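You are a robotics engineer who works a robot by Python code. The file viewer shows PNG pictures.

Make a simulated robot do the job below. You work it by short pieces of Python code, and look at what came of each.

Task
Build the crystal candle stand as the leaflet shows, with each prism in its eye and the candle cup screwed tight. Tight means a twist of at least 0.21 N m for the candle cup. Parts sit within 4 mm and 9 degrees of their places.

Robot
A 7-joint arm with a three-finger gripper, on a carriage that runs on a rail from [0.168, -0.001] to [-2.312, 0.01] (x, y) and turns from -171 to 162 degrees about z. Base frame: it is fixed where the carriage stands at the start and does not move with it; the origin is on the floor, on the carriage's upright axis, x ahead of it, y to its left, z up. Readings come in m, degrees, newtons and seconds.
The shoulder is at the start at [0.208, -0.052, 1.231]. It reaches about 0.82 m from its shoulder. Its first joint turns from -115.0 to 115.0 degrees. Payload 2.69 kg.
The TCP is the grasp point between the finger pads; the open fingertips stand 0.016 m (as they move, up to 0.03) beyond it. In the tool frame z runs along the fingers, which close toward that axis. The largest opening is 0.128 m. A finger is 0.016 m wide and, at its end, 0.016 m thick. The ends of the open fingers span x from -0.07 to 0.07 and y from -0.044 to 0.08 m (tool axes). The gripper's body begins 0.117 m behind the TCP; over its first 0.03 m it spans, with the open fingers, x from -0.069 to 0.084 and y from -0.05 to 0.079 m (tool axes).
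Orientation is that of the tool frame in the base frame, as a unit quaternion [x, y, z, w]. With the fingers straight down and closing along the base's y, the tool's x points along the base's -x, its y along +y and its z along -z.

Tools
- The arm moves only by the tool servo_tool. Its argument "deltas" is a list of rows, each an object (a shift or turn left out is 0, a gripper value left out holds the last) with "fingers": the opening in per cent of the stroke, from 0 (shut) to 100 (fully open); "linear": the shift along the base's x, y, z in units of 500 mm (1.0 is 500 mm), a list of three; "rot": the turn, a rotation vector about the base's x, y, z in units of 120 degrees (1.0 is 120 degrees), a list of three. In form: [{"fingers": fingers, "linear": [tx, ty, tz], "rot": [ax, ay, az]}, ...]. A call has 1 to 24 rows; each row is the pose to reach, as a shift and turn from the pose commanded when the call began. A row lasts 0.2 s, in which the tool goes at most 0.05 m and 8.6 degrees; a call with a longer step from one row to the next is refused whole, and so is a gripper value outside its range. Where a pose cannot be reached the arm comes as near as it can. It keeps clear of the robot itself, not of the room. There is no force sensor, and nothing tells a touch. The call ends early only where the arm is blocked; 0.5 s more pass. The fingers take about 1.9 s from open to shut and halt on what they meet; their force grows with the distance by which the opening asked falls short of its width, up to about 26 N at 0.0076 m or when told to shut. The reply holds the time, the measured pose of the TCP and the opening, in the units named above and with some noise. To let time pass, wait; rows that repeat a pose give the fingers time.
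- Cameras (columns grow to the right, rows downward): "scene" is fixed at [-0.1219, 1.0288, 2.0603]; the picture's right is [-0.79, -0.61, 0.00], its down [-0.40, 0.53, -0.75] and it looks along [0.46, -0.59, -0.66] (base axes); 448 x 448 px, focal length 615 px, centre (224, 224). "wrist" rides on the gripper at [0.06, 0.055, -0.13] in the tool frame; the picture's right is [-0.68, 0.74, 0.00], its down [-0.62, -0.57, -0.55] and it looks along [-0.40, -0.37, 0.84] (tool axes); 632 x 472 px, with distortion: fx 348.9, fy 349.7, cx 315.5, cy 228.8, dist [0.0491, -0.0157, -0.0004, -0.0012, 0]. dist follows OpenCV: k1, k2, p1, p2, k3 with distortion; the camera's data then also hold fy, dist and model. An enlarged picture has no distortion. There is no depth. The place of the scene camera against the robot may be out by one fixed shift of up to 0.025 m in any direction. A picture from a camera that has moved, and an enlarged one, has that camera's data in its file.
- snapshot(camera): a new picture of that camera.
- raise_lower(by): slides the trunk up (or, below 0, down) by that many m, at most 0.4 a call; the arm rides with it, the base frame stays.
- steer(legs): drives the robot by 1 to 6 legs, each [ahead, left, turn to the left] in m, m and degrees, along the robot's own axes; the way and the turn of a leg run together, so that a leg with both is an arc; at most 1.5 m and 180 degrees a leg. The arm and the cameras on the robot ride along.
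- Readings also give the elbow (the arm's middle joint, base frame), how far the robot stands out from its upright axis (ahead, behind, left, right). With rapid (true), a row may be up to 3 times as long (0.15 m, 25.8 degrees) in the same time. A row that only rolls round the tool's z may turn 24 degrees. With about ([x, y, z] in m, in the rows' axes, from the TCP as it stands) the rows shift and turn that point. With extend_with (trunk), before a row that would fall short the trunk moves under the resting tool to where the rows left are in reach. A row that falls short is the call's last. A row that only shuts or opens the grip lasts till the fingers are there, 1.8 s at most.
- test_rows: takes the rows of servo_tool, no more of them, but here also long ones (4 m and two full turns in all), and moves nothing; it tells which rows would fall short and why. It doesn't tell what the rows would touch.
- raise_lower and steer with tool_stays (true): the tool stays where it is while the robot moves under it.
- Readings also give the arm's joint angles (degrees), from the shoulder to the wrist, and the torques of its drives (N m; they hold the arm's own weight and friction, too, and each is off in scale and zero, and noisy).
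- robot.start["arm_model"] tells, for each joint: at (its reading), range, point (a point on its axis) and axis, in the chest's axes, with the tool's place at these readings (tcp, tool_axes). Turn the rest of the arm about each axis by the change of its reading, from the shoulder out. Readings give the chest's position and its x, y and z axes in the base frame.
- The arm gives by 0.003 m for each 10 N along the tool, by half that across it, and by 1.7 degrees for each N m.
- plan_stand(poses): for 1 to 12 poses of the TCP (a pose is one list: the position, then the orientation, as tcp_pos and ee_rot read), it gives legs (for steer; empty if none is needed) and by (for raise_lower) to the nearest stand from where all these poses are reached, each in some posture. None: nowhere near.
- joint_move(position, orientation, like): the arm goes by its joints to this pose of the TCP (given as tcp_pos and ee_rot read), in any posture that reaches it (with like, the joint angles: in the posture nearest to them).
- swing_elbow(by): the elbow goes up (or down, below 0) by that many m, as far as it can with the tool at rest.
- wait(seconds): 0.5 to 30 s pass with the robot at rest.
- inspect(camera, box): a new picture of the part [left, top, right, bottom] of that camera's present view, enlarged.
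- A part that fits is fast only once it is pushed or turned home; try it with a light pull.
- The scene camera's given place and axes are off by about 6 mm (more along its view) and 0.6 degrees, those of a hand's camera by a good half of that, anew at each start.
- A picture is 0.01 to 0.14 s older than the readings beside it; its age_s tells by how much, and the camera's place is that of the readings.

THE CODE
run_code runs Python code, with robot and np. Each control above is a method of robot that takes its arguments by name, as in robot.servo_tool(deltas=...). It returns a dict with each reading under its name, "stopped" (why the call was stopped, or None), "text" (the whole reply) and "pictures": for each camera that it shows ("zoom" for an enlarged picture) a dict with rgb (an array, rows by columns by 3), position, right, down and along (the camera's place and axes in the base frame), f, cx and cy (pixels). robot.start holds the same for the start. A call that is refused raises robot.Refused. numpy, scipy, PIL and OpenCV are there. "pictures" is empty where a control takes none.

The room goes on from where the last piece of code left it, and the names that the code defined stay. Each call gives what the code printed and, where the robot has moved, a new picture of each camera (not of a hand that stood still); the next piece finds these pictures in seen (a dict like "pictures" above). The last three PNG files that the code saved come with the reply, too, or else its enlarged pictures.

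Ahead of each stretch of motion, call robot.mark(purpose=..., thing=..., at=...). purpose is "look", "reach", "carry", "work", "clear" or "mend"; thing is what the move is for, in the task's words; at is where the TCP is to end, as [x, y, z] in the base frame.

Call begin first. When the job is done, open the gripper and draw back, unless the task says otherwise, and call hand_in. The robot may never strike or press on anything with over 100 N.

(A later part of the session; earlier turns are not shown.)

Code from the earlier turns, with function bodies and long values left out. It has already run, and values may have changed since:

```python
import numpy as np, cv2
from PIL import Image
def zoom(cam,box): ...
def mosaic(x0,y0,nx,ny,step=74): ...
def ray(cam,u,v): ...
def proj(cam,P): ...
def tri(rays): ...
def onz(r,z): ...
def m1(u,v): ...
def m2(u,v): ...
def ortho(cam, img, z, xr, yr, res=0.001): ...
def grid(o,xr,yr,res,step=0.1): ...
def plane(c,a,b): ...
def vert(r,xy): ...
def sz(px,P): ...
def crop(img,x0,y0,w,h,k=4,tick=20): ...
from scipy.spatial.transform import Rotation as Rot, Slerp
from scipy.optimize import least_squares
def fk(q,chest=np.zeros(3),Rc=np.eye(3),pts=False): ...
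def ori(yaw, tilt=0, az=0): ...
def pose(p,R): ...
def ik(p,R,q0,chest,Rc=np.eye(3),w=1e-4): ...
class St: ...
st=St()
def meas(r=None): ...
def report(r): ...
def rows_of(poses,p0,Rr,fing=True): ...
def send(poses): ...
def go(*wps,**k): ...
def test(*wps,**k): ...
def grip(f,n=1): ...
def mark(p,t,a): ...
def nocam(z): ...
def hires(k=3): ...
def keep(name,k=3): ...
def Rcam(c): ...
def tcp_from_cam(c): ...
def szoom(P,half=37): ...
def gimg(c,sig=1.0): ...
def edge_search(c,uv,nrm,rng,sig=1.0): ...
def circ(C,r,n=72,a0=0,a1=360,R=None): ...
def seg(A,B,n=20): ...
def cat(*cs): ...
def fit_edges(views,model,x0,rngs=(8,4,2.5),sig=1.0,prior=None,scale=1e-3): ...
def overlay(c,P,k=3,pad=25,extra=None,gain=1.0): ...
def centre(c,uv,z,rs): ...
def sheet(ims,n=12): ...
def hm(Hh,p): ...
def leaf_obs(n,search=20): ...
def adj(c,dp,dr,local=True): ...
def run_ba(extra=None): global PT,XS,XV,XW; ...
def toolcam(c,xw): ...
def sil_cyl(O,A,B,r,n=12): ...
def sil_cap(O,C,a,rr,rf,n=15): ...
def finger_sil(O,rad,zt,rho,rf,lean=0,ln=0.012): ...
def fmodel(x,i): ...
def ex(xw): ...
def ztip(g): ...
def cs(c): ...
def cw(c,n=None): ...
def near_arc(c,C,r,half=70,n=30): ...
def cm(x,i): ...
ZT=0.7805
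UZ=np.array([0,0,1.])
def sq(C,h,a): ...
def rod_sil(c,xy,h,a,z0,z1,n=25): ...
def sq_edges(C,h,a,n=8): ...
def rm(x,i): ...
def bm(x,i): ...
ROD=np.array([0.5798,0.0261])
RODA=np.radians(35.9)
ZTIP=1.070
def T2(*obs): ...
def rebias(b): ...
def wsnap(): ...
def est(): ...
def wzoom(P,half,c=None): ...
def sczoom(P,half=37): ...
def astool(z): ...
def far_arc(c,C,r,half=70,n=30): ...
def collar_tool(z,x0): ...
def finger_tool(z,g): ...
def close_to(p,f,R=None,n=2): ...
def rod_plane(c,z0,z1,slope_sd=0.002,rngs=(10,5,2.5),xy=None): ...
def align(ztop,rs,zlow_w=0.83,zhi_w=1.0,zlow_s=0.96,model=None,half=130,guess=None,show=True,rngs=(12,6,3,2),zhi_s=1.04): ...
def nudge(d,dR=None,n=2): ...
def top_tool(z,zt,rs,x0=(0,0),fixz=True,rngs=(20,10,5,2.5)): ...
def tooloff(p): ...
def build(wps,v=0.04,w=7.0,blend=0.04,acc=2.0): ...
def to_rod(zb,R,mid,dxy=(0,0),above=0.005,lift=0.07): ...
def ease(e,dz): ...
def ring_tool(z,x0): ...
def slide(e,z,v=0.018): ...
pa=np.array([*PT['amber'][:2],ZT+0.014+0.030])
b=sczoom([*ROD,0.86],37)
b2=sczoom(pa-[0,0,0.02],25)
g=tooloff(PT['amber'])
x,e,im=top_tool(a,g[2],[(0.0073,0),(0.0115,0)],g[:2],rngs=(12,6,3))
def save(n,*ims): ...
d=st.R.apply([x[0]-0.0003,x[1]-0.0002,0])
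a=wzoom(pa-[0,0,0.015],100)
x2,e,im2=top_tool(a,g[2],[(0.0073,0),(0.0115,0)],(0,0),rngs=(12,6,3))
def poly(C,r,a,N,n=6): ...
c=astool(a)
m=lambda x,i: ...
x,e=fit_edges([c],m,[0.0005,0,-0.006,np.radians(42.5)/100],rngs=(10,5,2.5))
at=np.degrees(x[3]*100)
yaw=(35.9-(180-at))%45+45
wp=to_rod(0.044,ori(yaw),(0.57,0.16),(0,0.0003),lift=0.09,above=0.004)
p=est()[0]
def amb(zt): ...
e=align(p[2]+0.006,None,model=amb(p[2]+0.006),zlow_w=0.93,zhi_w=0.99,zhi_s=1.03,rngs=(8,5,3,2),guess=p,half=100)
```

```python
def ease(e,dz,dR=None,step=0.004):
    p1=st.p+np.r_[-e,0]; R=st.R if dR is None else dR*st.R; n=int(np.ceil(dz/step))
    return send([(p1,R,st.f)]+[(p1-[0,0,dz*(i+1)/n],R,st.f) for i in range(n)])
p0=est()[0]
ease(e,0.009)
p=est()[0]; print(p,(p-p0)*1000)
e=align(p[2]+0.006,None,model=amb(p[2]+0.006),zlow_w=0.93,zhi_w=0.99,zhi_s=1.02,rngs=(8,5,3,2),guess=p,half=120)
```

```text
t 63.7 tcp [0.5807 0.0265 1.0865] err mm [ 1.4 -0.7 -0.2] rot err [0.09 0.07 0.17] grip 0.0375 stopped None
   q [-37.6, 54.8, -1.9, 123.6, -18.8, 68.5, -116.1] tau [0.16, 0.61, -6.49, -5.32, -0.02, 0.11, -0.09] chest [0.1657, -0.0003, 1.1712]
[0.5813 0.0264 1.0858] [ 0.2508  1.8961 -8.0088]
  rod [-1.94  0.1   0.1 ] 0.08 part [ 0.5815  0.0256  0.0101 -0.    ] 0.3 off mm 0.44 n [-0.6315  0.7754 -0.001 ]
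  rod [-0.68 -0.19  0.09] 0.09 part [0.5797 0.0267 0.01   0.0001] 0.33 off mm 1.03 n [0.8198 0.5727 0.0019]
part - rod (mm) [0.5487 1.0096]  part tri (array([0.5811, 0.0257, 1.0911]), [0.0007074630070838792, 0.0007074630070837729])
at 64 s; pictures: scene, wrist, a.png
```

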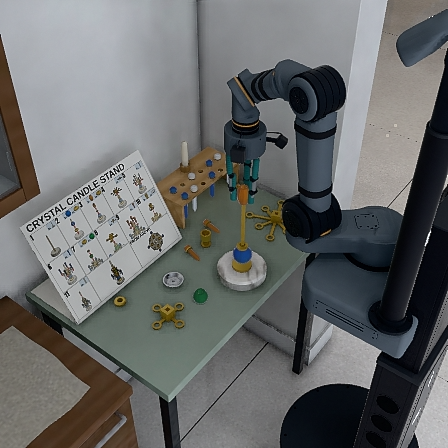

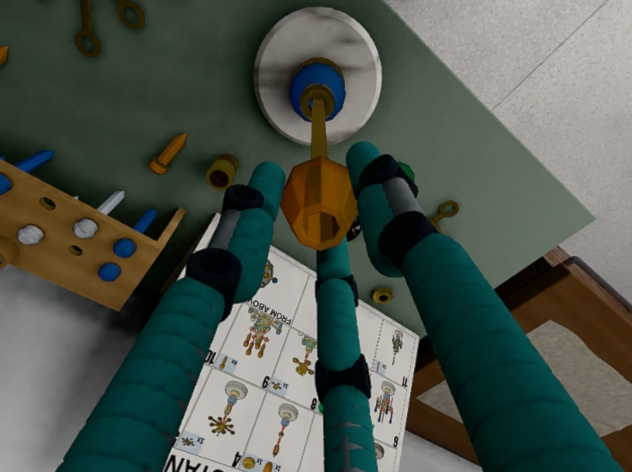

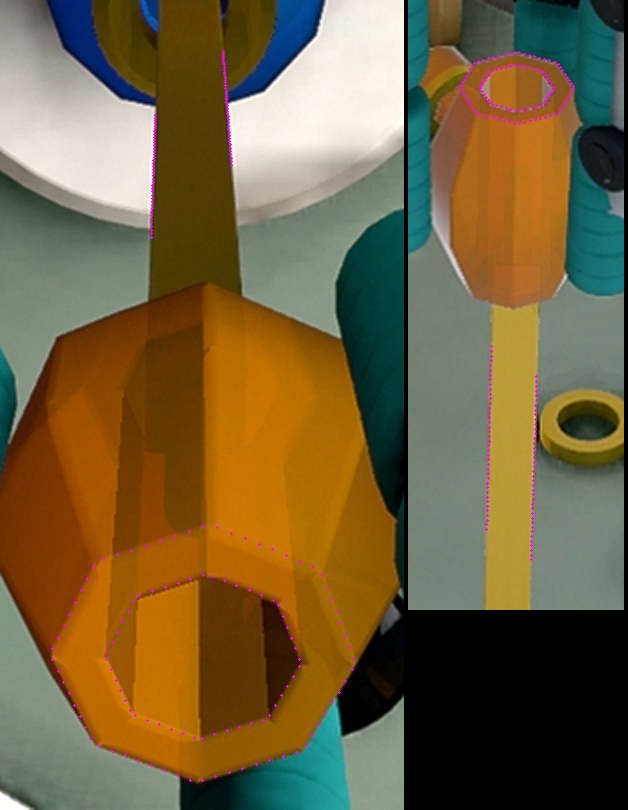

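```python
slide(e*0.6,0.961)
print(est()[0])
mark('clear','amber bead',[*ROD,1.125])
grip(40)
st.p=st.p+[0.0007,-0.0008,0]
def dirv(a): return np.array([np.cos(np.radians(a)),np.sin(np.radians(a)),0])
ys=81.6; fa=ys+210   # finger on the face whose normal is 291.6
ps=np.array([*PT['big'][:2],ZT+0.009+0.030])-dirv(fa)*0.0032
mark('reach','eight-armed hub',ps)
wp=[([*ROD,1.135],),([0.605,-0.10,1.125],ori(ys),42),([ps[0],ps[1]+0.003,0.92],ori(ys),44,None,0.04),(ps+[0,0,0.02],None,44,0.03,0),(ps,None,44,0.012)]
test(*wp)
go(*wp,blend=0.05,acc=2)
print(est()[0])
a=wzoom(ps-[0,0,0.015],130); b=sczoom([*ROD,0.88],37); b2=sczoom(ps-[0,0,0.02],30)
def hub_tool(z,x0,rngs=(14,7,3)):
    c=astool(z); zt=x0[2]
    m=lambda x,i: cat(sq_edges(x[:3],0.0055,x[3]*100),sq_edges(x[:3],0.014,x[3]*100,14))
    x,e=fit_edges([c],m,x0,rngs=rngs,prior=lambda x:np.r_[(x[2]-zt)/1e-4]); return x,e,overlay(c,m(x,0)[0],2,pad=40,gain=1.8)
g=tooloff([*PT['big'][:2],ZT+0.03]); x,e,im=hub_tool(a,[*g,np.radians(180+ys-21.6)/100]); print(g*1000,x*1000,np.degrees(x[3]*100)%90,e)
save('a.png',a['rgb'],im); save('b.png',b['rgb'],b2['rgb'])
```

```text
t 66.2 tcp [0.5793 0.0274 0.9613] err mm [0.3 0.7 0.3] rot err [-0.01 -0.16  0.17] grip 0.0375 stopped None
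   q [-40.1, 58.5, 16.2, 138.3, -7.5, 29.4, -105.8] tau [0.13, -0.01, -7.44, -2.75, -0.01, 0.41, 0.0] chest [0.1658, -0.0004, 1.1712]
[0.5792 0.0279 0.9604]
t 66.7 tcp [0.5791 0.0275 0.9611] err mm [0.1 0.8 0.1] rot err [0.   0.   0.17] grip 0.0516 stopped None
   q [-40.1, 58.4, 16.3, 138.3, -7.5, 29.4, -105.7] tau [-0.48, 0.63, -7.81, -3.07, 0.07, -0.05, -0.03] chest [0.1655, -0.0004, 1.1712]
every row is in reach
t 71.0 tcp [ 0.6253 -0.2156  0.8194] err mm [-0.4  1.8 -0.1] rot err [0.   0.   0.05] grip 0.0558 stopped None
   q [-15.2, 61.9, 54.4, 107.7, -5.1, 20.7, -133.2] tau [-0.23, 0.73, -13.87, -2.31, 0.06, -0.07, -0.1] chest [0.1645, -0.0005, 1.1719]
[ 0.625  -0.2161  0.8191]
[ 3.9741 -2.4157  8.6067] [ 3.879  -2.5404  8.6285 41.8876] 59.99828305061732 0.14899758762157514
at 71 s; pictures: scene, wrist, a.png, b.png
```

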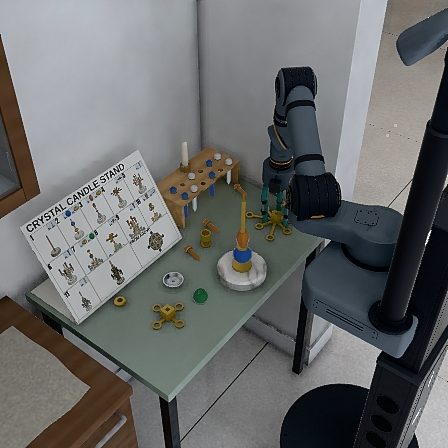

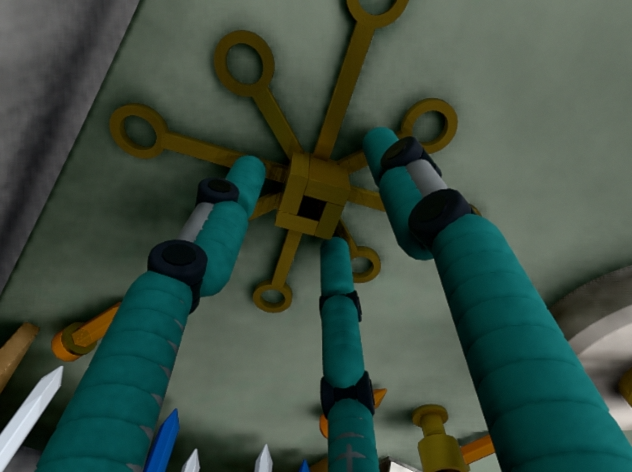

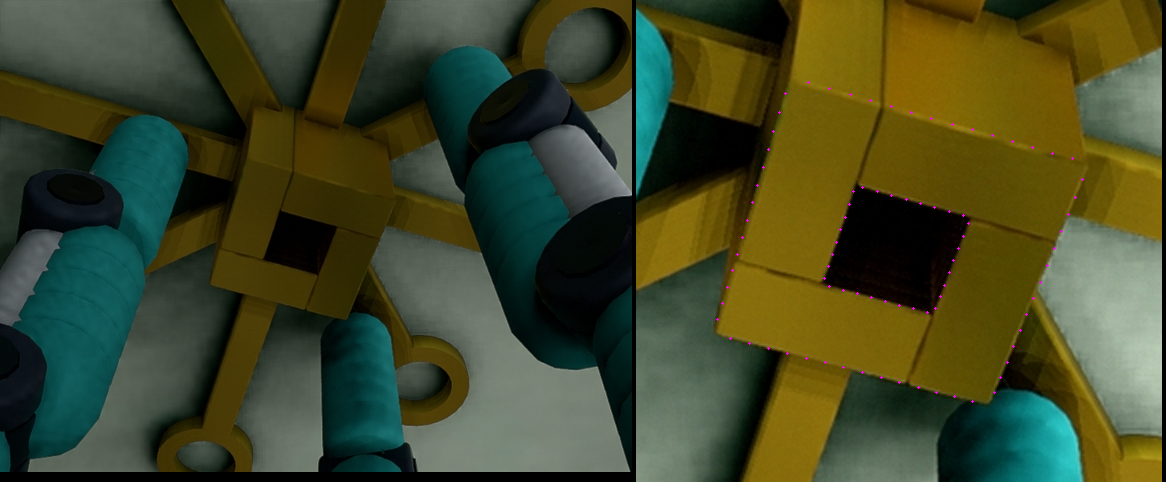

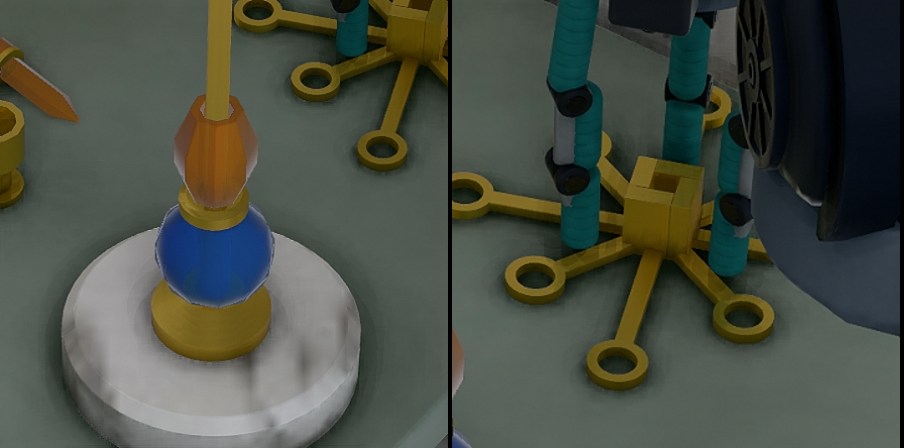

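```python
d=st.R.apply([x[0]-0.0031,x[1]+0.0014,0]); print(d*1000)
close_to(st.p+d,15)
a=wzoom(ps-[0,0,0.015],130)
x2,e,im2=hub_tool(a,[0.003,-0.0015,x[2],x[3]]); print(x2*1000,np.degrees(x2[3]*100)%90,e)
save('a.png',a['rgb'],im2)
```

```text
[ 1.0144 -0.9372  0.    ]
t 72.3 tcp [ 0.6258 -0.2181  0.8205] err mm [-0.9  0.2  1. ] rot err [ 0.07 -0.09  0.05] grip 0.0345 stopped None
   q [-15.0, 61.7, 54.5, 107.3, -5.2, 20.9, -133.3] tau [0.0, 0.19, -13.61, -3.0, -0.11, 0.13, 0.02] chest [0.1644, -0.0005, 1.1719]
[ 3.0319 -1.1489  8.674  41.9274] 60.226192797112105 0.26667894302731554
at 72 s; pictures: scene, wrist, a.png
```

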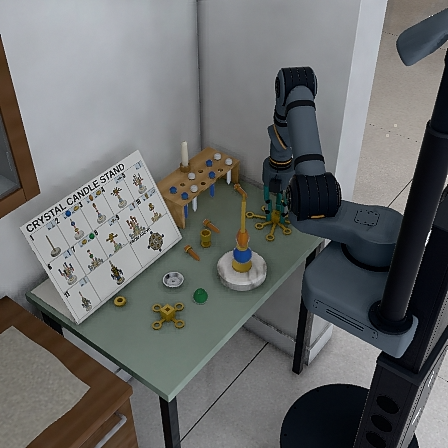

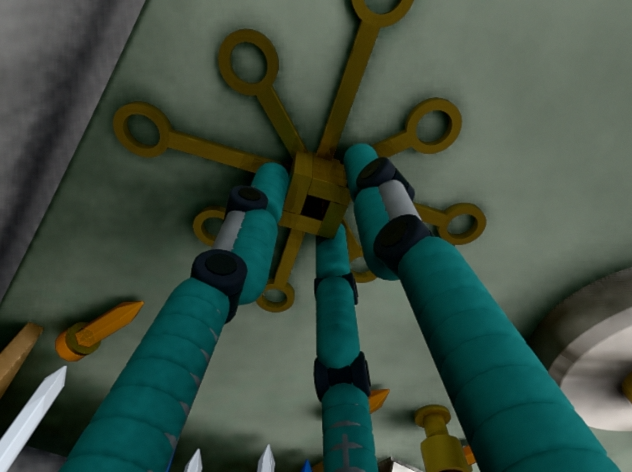

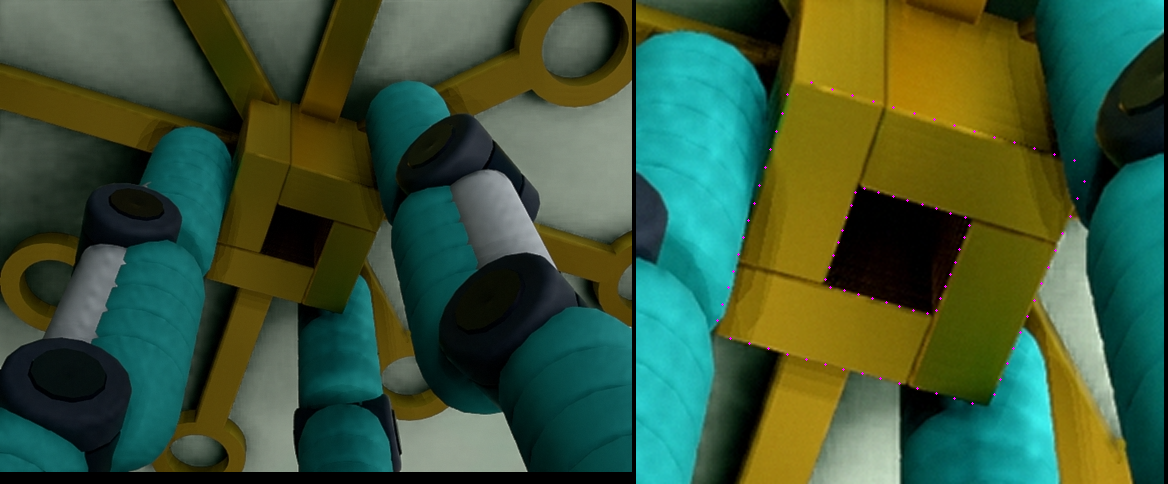

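```python
Rs=ori(96.1); off=Rs.apply([0.0027,-0.0013,0])[:2]; xy=ROD-off; zt=ZTIP+0.0387
wp=[(st.p+[0,0.002,0.10],None,None,None,0.06),([0.605,-0.13,zt+0.03],ori(92),None,None,0.07),([*xy,zt+0.03],Rs,None,0.03,0.02),([*xy,zt+0.004],Rs,None,0.012)]
test(*wp)
mark('carry','eight-armed hub',[*xy,0.979])
go(*wp)
p=est()[0]; print(p)
def hubm(zt): return lambda c,x: cat(sq_edges([x[0],x[1],zt],0.0055*x[2]/1e-2,RODA+x[3]*100),sq_edges([x[0],x[1],zt],0.014*x[2]/1e-2,RODA+x[3]*100,14))
e=align(p[2]-0.0087,None,model=hubm(p[2]-0.0087),zlow_w=0.95,zhi_w=1.02,zlow_s=0.96,zhi_s=1.04,rngs=(10,5,3,2),guess=p+np.r_[off,0],half=110)
```

```text
every row is in reach
t 76.3 tcp [0.5772 0.0271 1.1112] err mm [-1.  -1.5 -1.5] rot err [-0.   -0.    0.06] grip 0.0353 stopped None
   q [-35.2, 51.4, -5.3, 121.0, -21.3, 75.9, -133.3] tau [0.37, 0.33, -6.55, -6.29, -0.02, 0.08, -0.06] chest [0.1667, -0.0011, 1.1718]
[0.5771 0.028  1.1107]
  rod [-0.11 -0.05  0.05] 0.07 part [ 0.5786  0.0245  0.0099 -0.0016] 0.38 off mm 0.13 n [-0.7962  0.6051  0.0005]
  rod [-0.69 -0.21  0.05] 0.11 part [ 0.5769  0.0268  0.0107 -0.0007] 0.38 off mm -1.2 n [0.8199 0.5726 0.0021]
part - rod (mm) [-0.8364 -0.89  ]  part tri (array([0.5786, 0.025 , 1.1004]), [0.000498092850730599, 0.000498092850730527])
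at 78 s; pictures: scene, wrist, a.png
```

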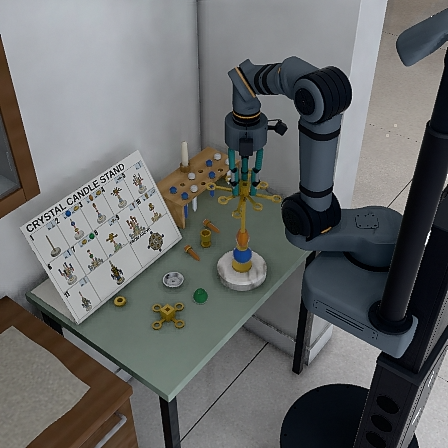

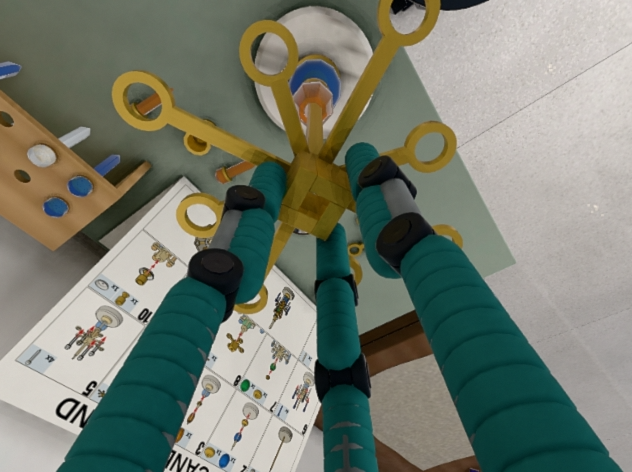

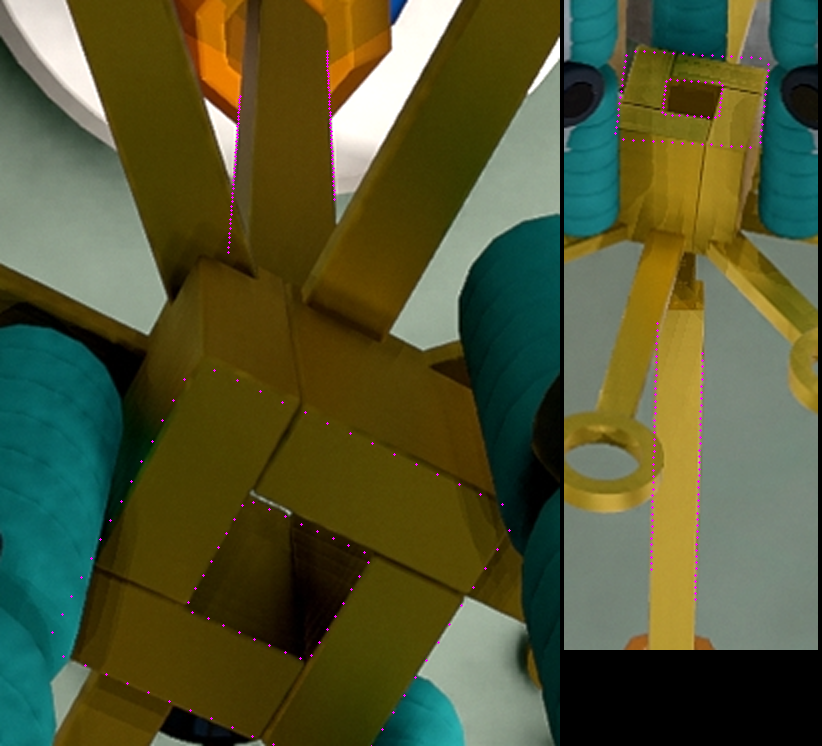

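```python
def spider_model(x,kind='big',hub=True):
    R=Rot.from_rotvec([x[4]*100,x[5]*100,0])*Rot.from_euler('z',x[3]*100); C=np.array(x[:3]); out=[]   # C: centre of the bottom face
    arms=[(0.085,90*k) for k in range(4)]+[(0.062,45+90*k) for k in range(4)] if kind=='big' else [(0.042,90*k) for k in range(4)]
    for r,a in arms:
        E=dirv(a)*r+UZ*0.005; out+= [circ(E,0.008,24),circ(E,0.0125,24,a-150,a+150)]
    if hub: out+=[sq_edges(UZ*0.03,0.0055,0),sq_edges(UZ*0.03,0.014,0,14)]
    P,T_=cat(*out); return C+R.apply(P),R.apply(T_)
def wfull(k=2):
    c=hires(k); gimg(c); return adj(c,XW[:3],XW[3:])
def fit_spider(x0,kind='big',rngs=(14,8,4,2.5),hub=True):
    a=wfull(2); b=sczoom(np.array(x0[:3])+[0,0,0.0],48 if kind=='big' else 37); xs=[]
    x,e=fit_edges([a,b],lambda x,i: spider_model(x[:6]+(np.r_[x[6:9],0,0,0] if i==0 else 0),kind,hub),np.r_[x0,0,0,0],rngs=rngs,prior=lambda x:x[6:9]/0.0007)
    print('spider',x[:3],'yaw',np.degrees(x[3]*100).round(2),'tilt',np.degrees(x[4:6]*100).round(2),'wrist shift',x[6:]*1000,e)
    save('a.png',overlay(a,spider_model(x[:6]+np.r_[x[6:9],0,0,0],kind)[0],1,gain=1.5),overlay(b,spider_model(x[:6],kind)[0],2))
    return x
xsp=fit_spider([0.5786,0.025,1.0715,np.radians(35.9-11)/100,0,0])
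xsp2=fit_spider(xsp[:6],rngs=(6,4,2.5))
```

```text
spider [0.5804 0.0261 1.0709] yaw 25.3 tilt [ 1.25 -4.37] wrist shift [ 0.4523 -0.6198  0.1043] 0.23163197457899118
spider [0.5805 0.0261 1.0709] yaw 25.27 tilt [ 1.26 -4.45] wrist shift [ 0.3847 -0.5831  0.0556] 0.22922611155938455
at 85 s; pictures: a.png
```

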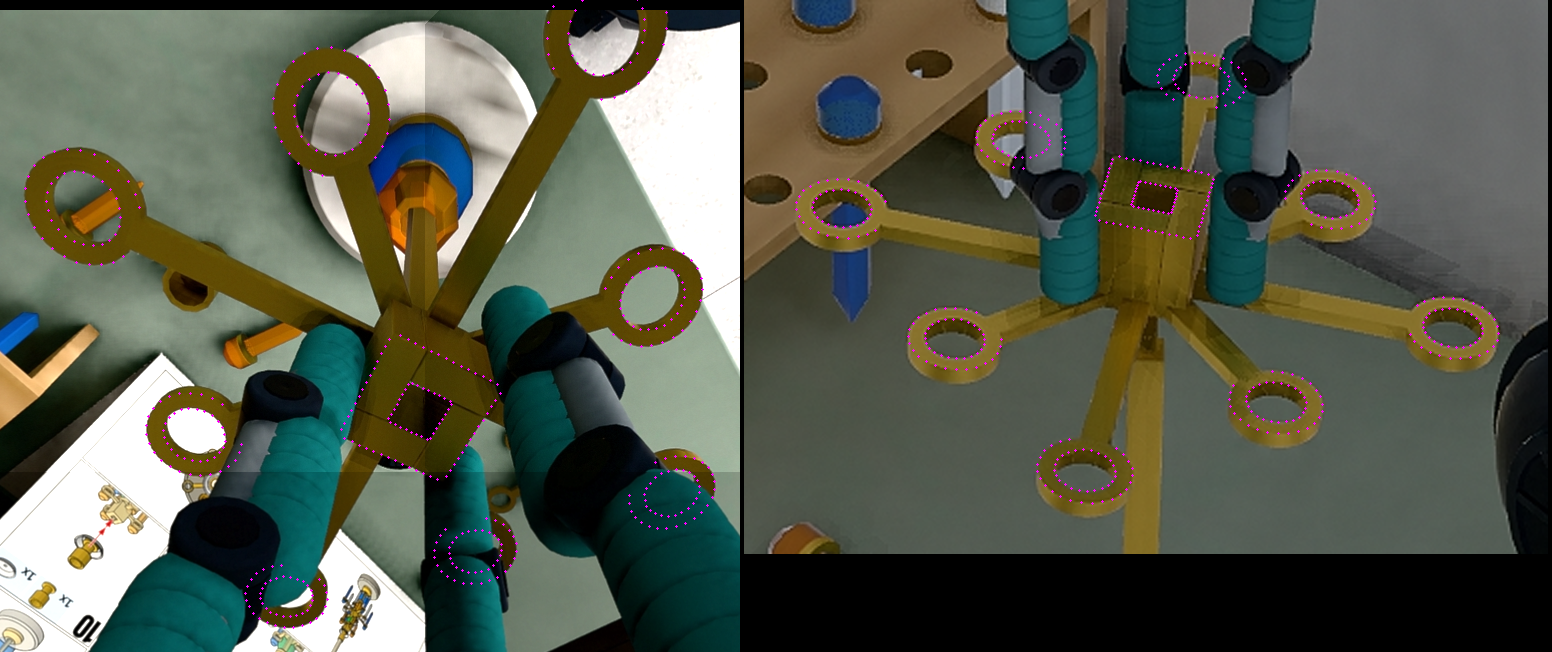

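```python
def spR(x): return Rot.from_rotvec([x[4]*100,x[5]*100,0])*Rot.from_euler('z',x[3]*100)
def align_spider(x0,kind='big',zw=(0.95,1.02),zs=(0.96,1.035),rngs=(10,6,4,2.5),hub=True):
    a=wfull(2); b=sczoom(np.array(x0[:3])-[0,0,0.01],48 if kind=='big' else 37)
    x,er=fit_edges([a,b],lambda x,i: spider_model(x[:6]+(np.r_[x[6:9],0,0,0] if i==0 else 0),kind,hub),np.r_[x0[:6],0,0,0],rngs=rngs,prior=lambda x:x[6:9]/0.002)
    rows=[];rhs=[];ims=[]
    for i,(c,z) in enumerate(((a,zw),(b,zs))):
        xx=x[:6]+(np.r_[x[6:9],0,0,0] if i==0 else 0)
        n,d,xr,e_,Pr=rod_plane(c,*z,rngs=(6,4,2)); rows.append(n[:2]); rhs.append(n@xx[:3]-d); print('  rod',xr*1000,round(e_,2))
        ims.append(overlay(c,np.vstack([spider_model(xx,kind)[0],Pr]),1 if (i==0 and kind=='big') else 2,gain=1.5))
    e=np.linalg.solve(rows,rhs)
    print('spider',x[:3],'yaw',np.degrees(x[3]*100).round(2),'tilt',np.degrees(x[4:6]*100).round(2),'shift',x[6:]*1000,round(er,2),'bottom - rod',e*1000)
    save('a.png',*ims); return x,e
def turn_about(C,dR,shift):
    """new commanded pose: the held thing turns by dR about its point C and shifts"""
    p=est()[0]; return st.p+(dR.apply(p-C)-(p-C))+shift, dR*st.R
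dR=Rot.from_euler('z',RODA)*spR(xsp2).inv()
p1,R1=turn_about(xsp2[:3],dR,np.array([-0.0009,-0.0003,0.001]))
go((p1,R1),w=4,acc=1)
xsp,e=align_spider([*ROD,1.072,RODA/100,0,0])
```

```text
t 88.2 tcp [0.5804 0.0292 1.1129] err mm [ 0.5  0.1 -0.9] rot err [-0.09 -0.11 -0.12] grip 0.0353 stopped None
   q [-34.7, 46.8, -1.9, 117.3, -26.1, 80.7, -139.9] tau [-0.47, 0.06, -7.06, -6.01, -0.19, 0.13, 0.02] chest [0.1667, -0.001, 1.1718]
  rod [ 2.0654  0.0494 -0.8859] 0.13
  rod [-0.4544  0.0441  0.0722] 0.09
spider [0.5808 0.0266 1.0718] yaw 35.37 tilt [-0.12 -0.39] shift [0.0102 0.8667 0.1103] 0.2 bottom - rod [ 2.409  -0.8406]
at 90 s; pictures: scene, wrist, a.png
```

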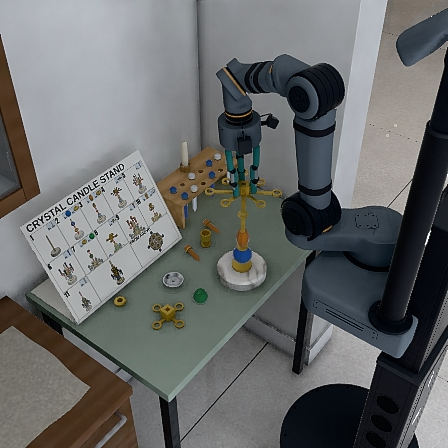

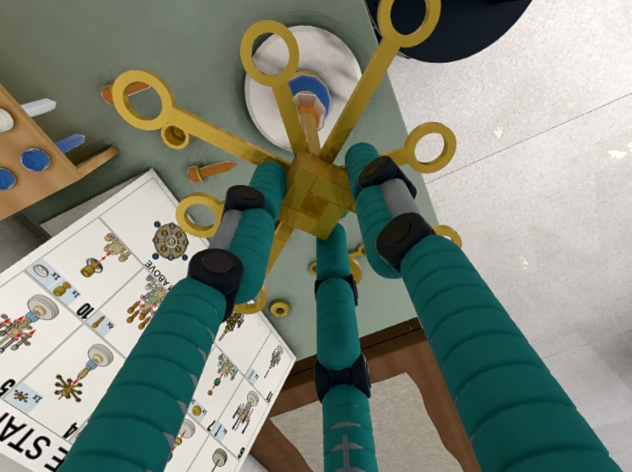

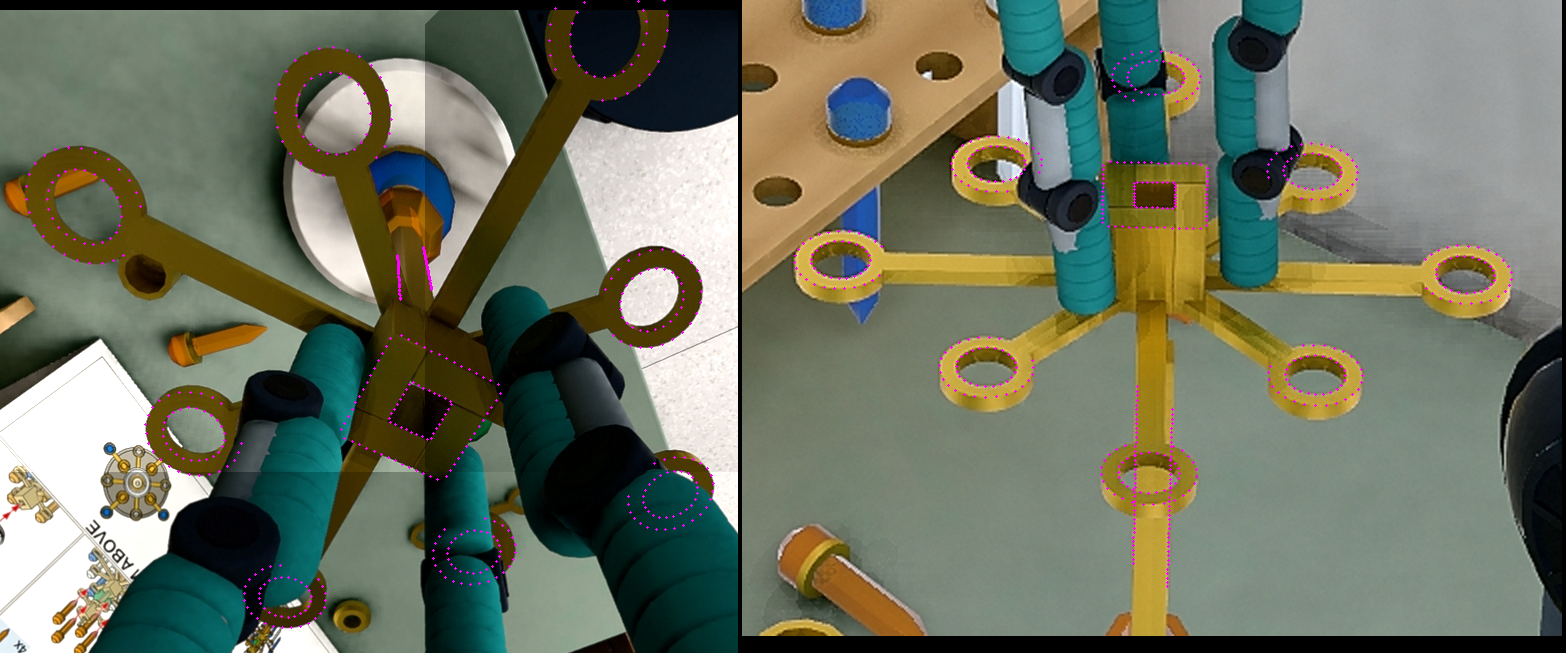

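```python
def rod_plane2(c,zl,zr,rngs=(12,6,3),show=None):
    """rod edges with separate height ranges for the two sides; width and direction fixed"""
    d=ROD-c['position'][:2]; d/=np.linalg.norm(d); u=np.array([-d[1],d[0],0])
    def m(x,i):
        out=[]
        for k,z in enumerate((zr,zl)):
            if z is None: continue
            P,T_=rod_sil(c,ROD,0.00488,RODA,*z,30); out.append((P[k*30:(k+1)*30]+u*x[0],T_[k*30:(k+1)*30]))
        return cat(*out)
    x,e=fit_edges([c],m,[0.],rngs=rngs); return u,u[:2]@ROD+x[0],x,e,m(x,0)[0]
aw=wzoom([*ROD,1.02],70)
n,d,xr,er,Pr=rod_plane2(aw,(0.95,0.98),(0.95,1.01)); print(xr*1000,er)
xx=xsp[:6]+np.r_[xsp[6:9],0,0,0]
print('wrist off',(n@xx[:3]-d)*1000,n)
save('a.png',overlay(aw,Pr,3,pad=120,gain=1.8))
```

```text
[0.7736] 0.06407258584849154
wrist off -1.1985292854910234 [-0.9334  0.3587  0.    ]
at 92 s; pictures: a.png
```

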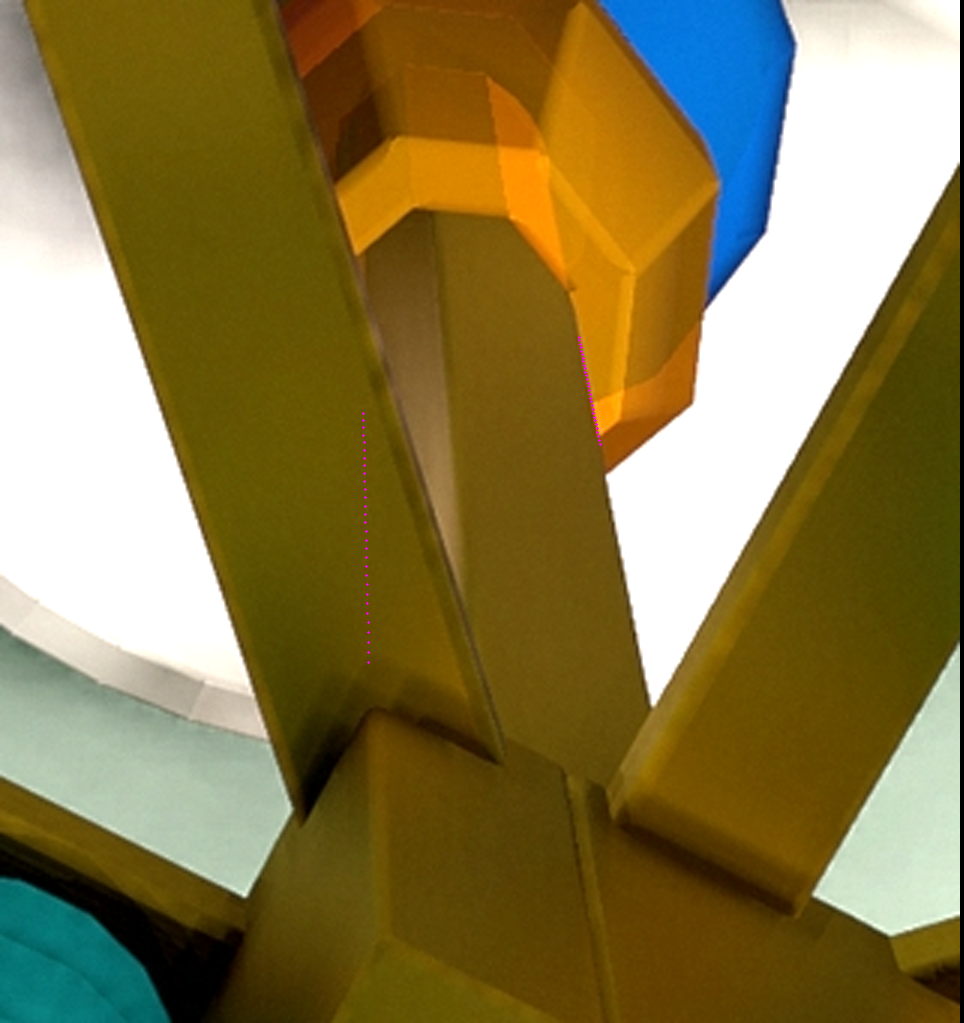

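```python
def align_spider2(x0,kind,zw,zs,rngs=(8,5,2.5),hub=True):
    a=wfull(2); aw=wzoom([*ROD,1.02],80); b=sczoom(np.array(x0[:3])-[0,0,0.02],48 if kind=='big' else 37)
    x,er=fit_edges([a,b],lambda x,i: spider_model(x[:6]+(np.r_[x[6:9],0,0,0] if i==0 else 0),kind,hub),np.r_[x0[:6],0,0,0],rngs=rngs,prior=lambda x:x[6:9]/0.002)
    rows=[];rhs=[];ims=[]
    for i,(c,z) in enumerate(((aw,zw),(b,zs))):
        xx=x[:6]+(np.r_[x[6:9],0,0,0] if i==0 else 0)
        n,d,xr,e_,Pr=rod_plane2(c,*z,rngs=(12,6,3) if i==0 else (4,2)); rows.append(n[:2]); rhs.append(n@xx[:3]-d); print('  rod',xr*1000,round(e_,2),'off',rhs[-1]*1000)
        ims.append(overlay(c,np.vstack([spider_model(xx,kind)[0],Pr]),2,gain=1.5))
    e=np.linalg.solve(rows,rhs)
    print('spider',x[:3],'yaw',np.degrees(x[3]*100).round(2),'tilt',np.degrees(x[4:6]*100).round(2),'shift',x[6:]*1000,round(er,2),'bottom - rod',e*1000)
    save('a.png',*ims); return x,e
e=np.array([0.0016,0.0008])*0.8
dR=Rot.from_euler('z',RODA)*spR(xsp).inv()
p1,R1=turn_about(xsp[:3],dR,np.r_[-e,0])
go((p1-[0,0,0.001],R1,None,0.002),(p1-[0,0,0.0205],R1,None,0.007),acc=0.8,blend=0)
xsp,e=align_spider2([*ROD,1.051,RODA/100,0,0],'big',((0.95,0.99),None),((0.945,0.965),(0.945,0.965)))
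```

```text
t 95.8 tcp [0.5787 0.0275 1.0916] err mm [-0.2 -0.9 -1.7] rot err [ 0.4  -0.08 -0.2 ] grip 0.0353 stopped None
   q [-34.6, 47.4, -0.4, 120.6, -24.0, 75.2, -139.2] tau [0.34, 0.44, -7.52, -5.92, -0.12, 0.07, 0.01] chest [0.1668, -0.001, 1.1718]
  rod [-0.1191] 0.1 off -0.3377376923063835
  rod [-0.3763] 0.12 off 0.16799262002931137
spider [0.5686 0.0418 1.0667] yaw 35.66 tilt [ 0.04 -0.14] shift [ 11.4421 -16.4777 -12.9089] 0.35 bottom - rod [ 0.307 -0.145]
at 98 s; pictures: scene, wrist, a.png
```

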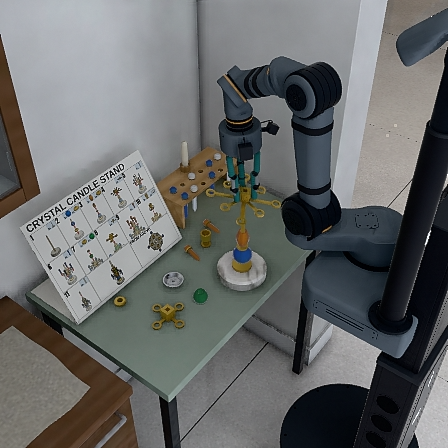

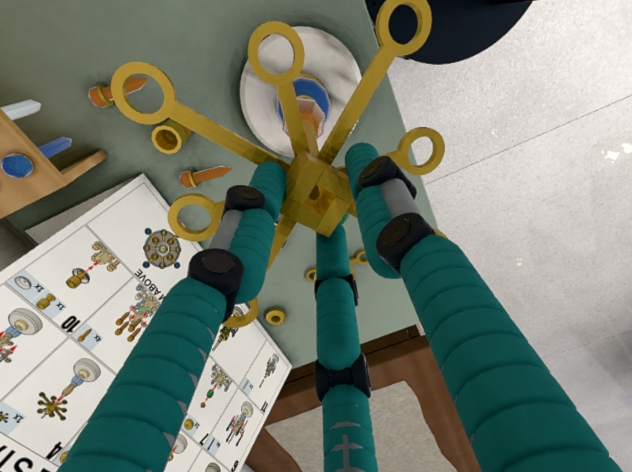

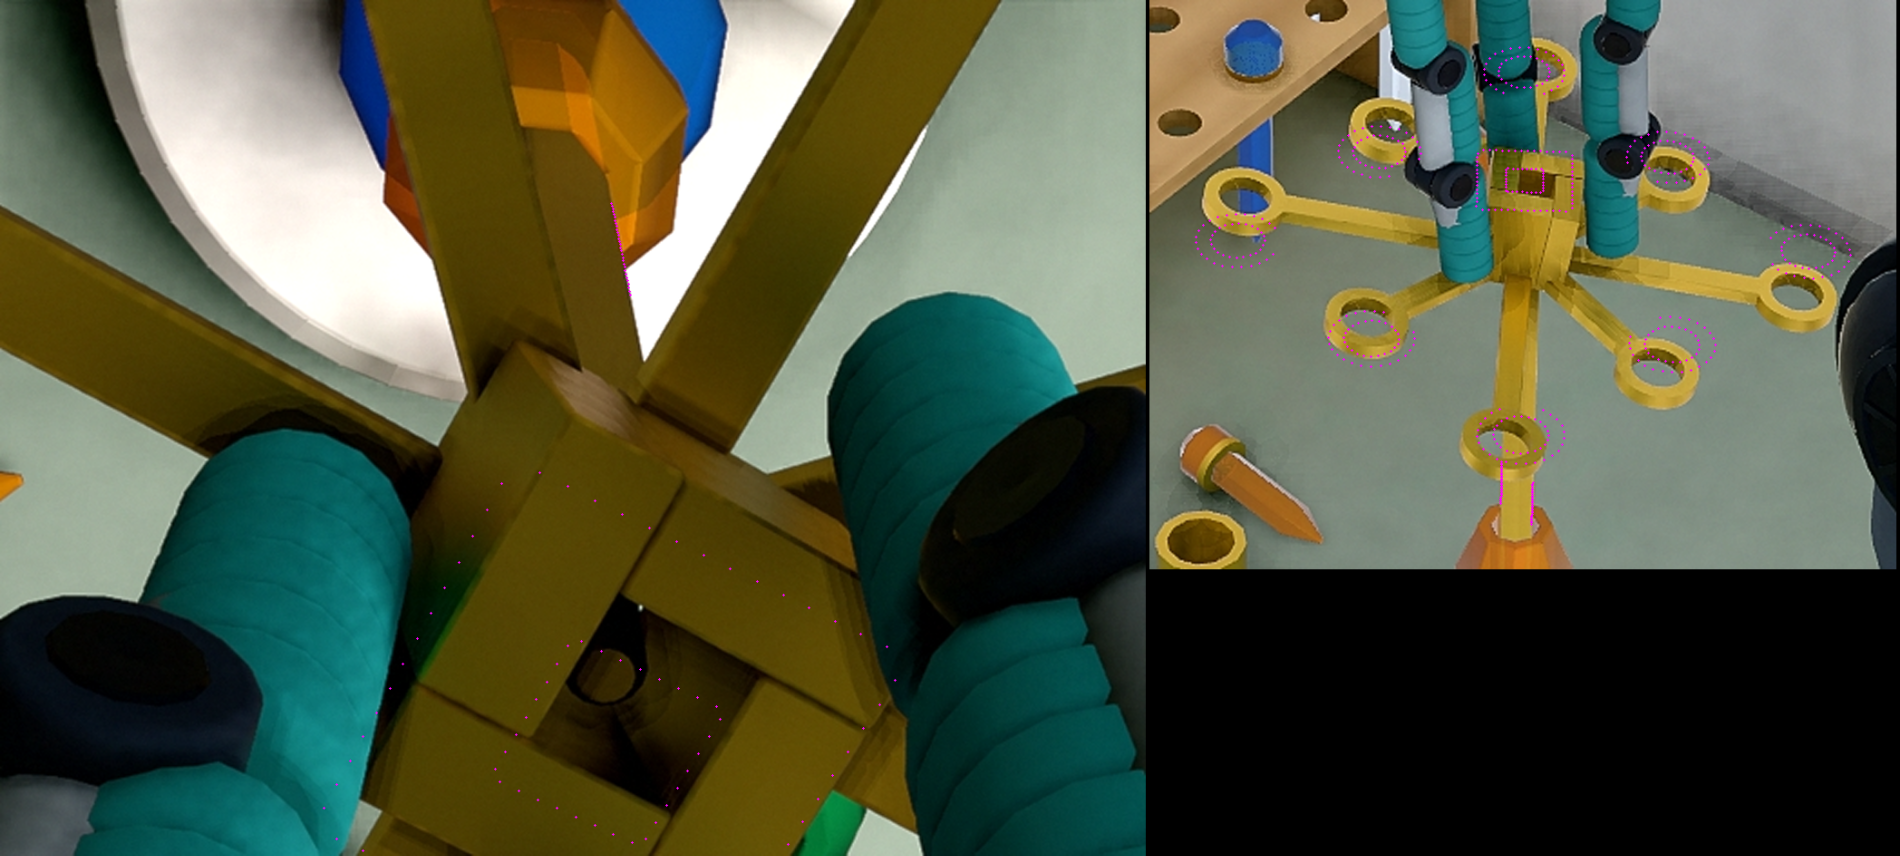

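```python
def spider_init(cam,pts,x0,kind='big'):
    def f(x):
        R=spR(x); return np.concatenate([proj(cam,np.array(x[:3])+R.apply(dirv(a)*r+UZ*h))[0]-uv for (r,a,h),uv in pts])
    s=least_squares(f,x0,x_scale=1e-3); print(np.round(s.fun,1)); return s.x
ws=adj(nocam(wsnap()),XW[:3],XW[3:])
x0=np.array([*ROD,1.051,RODA/100,0,0])
for k in range(8): print(k*45,proj(ws,x0[:3]+spR(x0).apply(dirv(45*k)*(0.062 if k%2 else 0.085)+UZ*0.005)))
pts=[((0.085,270,0.005),(142,92)),((0.062,225,0.005),(276,51)),((0.085,180,0.005),(405,25)),((0.062,135,0.005),(421,150)),((0.062,315,0.005),(195,217)),((0,0,0.03),(317,202))]
xi=spider_init(ws,pts,x0); print(xi[:3],np.degrees(xi[3:]*100))
xsp,e=align_spider2(xi,'big',((0.95,0.99),None),((0.945,0.965),(0.945,0.965)))
```

```text
0 [[247.6294 295.9546]]
45 [[340.9996 273.3329]]
90 [[438.2003 244.8542]]
135 [[429.1299 148.5424]]
180 [[408.2563  14.1677]]
225 [[271.2074  55.9297]]
270 [[146.468  101.8219]]
315 [[202.3973 215.6114]]
[ 0.3  0.6  0.1  2.3  0.8 -1.9 -0.8  1.2 -1.6 -0.7  0.9 -1.5]
[0.582  0.0255 1.0509] [32.2934  0.299  -8.2134]
  rod [-0.1219] 0.1 off -1.498532279130882
  rod [-0.3815] 0.13 off 1.1336300022254386
spider [0.5804 0.0265 1.0518] yaw 32.6 tilt [ 2.84 -9.28] shift [ 1.1145 -0.385   0.6703] 0.21 bottom - rod [ 1.521  -0.1939]
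at 102 s; pictures: a.png
```

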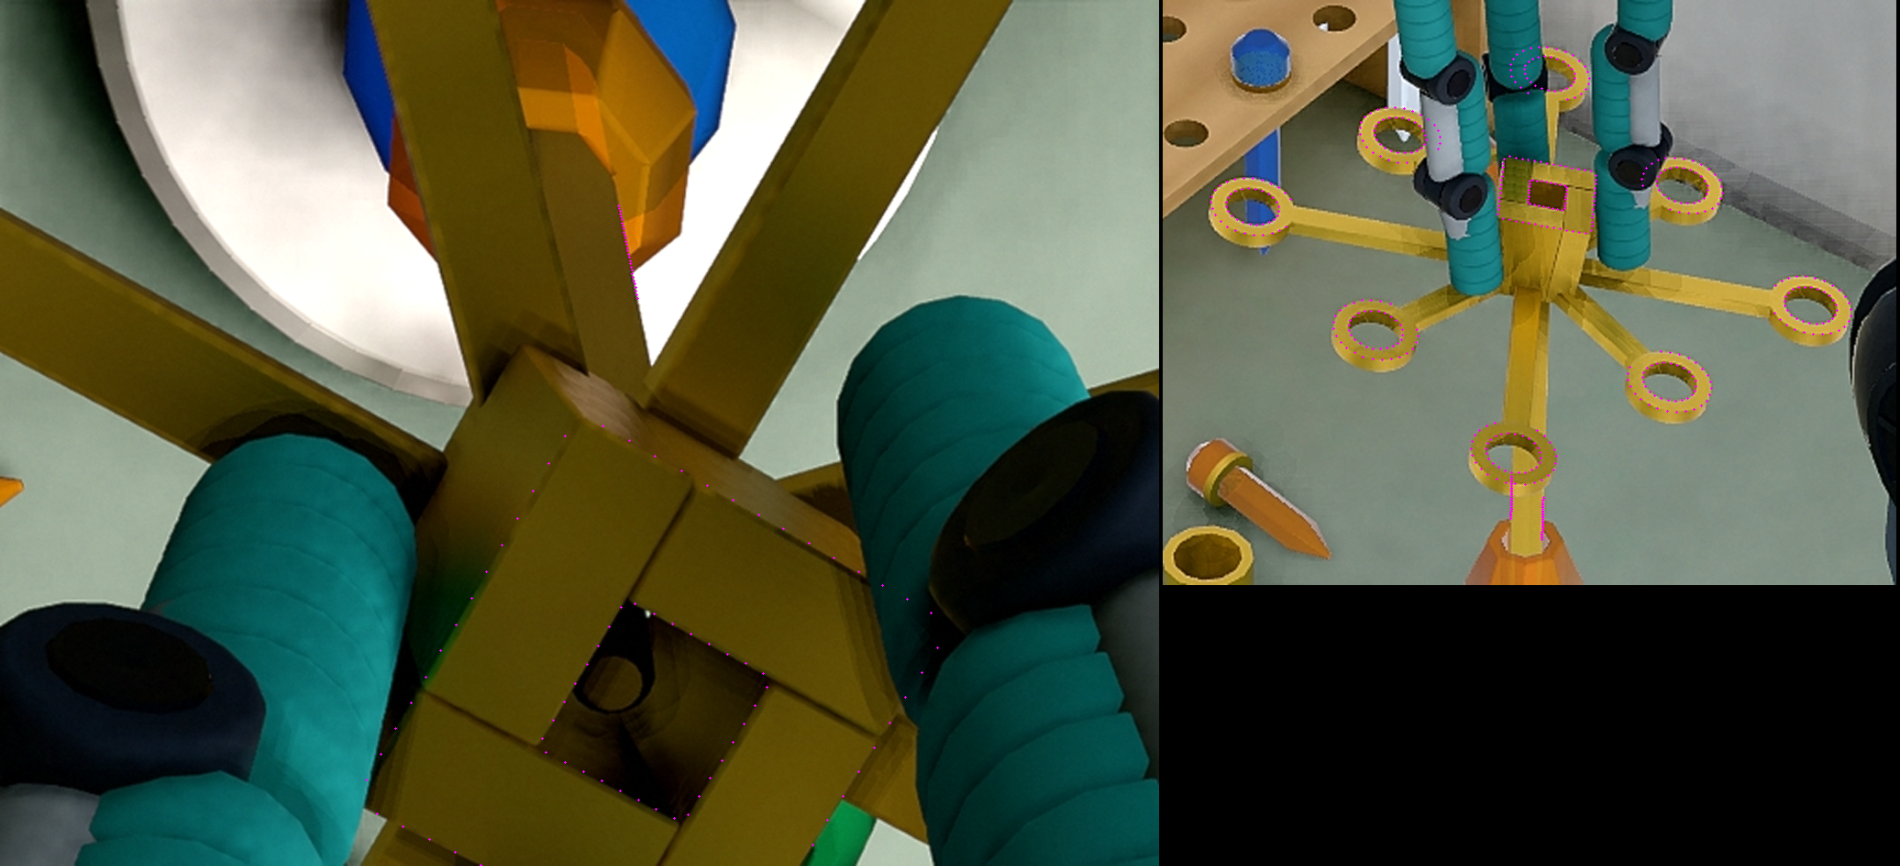

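```python
pe,Re=est()
H2=(Re.inv()*spR(xsp),Re.inv().apply(xsp[:3]+xsp[6:9]-pe))
print('hub in tool',H2[1]*1000,np.degrees(np.arccos(-H2[0].apply(UZ)[2])))
dR=Rot.from_euler('z',RODA)*spR(xsp).inv()
p1,R1=turn_about(xsp[:3]+xsp[6:9]/2,dR,np.r_[-e*0.85,0.0005])
test((p1,R1))
go((p1,R1),w=2.5,acc=1)
xsp,e=align_spider2([*ROD,1.052,RODA/100,0,0],'big',((0.95,0.99),None),((0.945,0.965),(0.945,0.965)),rngs=(12,8,5,2.5))
```

```text
hub in tool [ 2.5464 -5.4464 39.7162] 14.34438338178896
every row is in reach
t 106.6 tcp [0.5836 0.0314 1.0924] err mm [-0.3  0.6 -1.1] rot err [-0.14  0.16  0.25] grip 0.0353 stopped None
   q [-34.4, 40.8, 8.5, 111.7, -32.6, 86.6, -139.0] tau [0.07, 0.76, -8.95, -5.05, -0.27, 0.36, -0.08] chest [0.1667, -0.0009, 1.1718]
  rod [2.0278] 1.4 off -2.4694793416349947
  rod [-0.344] 0.13 off 0.20885796202574358
spider [0.5788 0.0273 1.0507] yaw 35.92 tilt [ 0.06 -0.84] shift [ 1.2765 -0.0365 -0.5597] 0.2 bottom - rod [ 3.0088 -3.924 ]
at 109 s; pictures: scene, wrist, a.png
```

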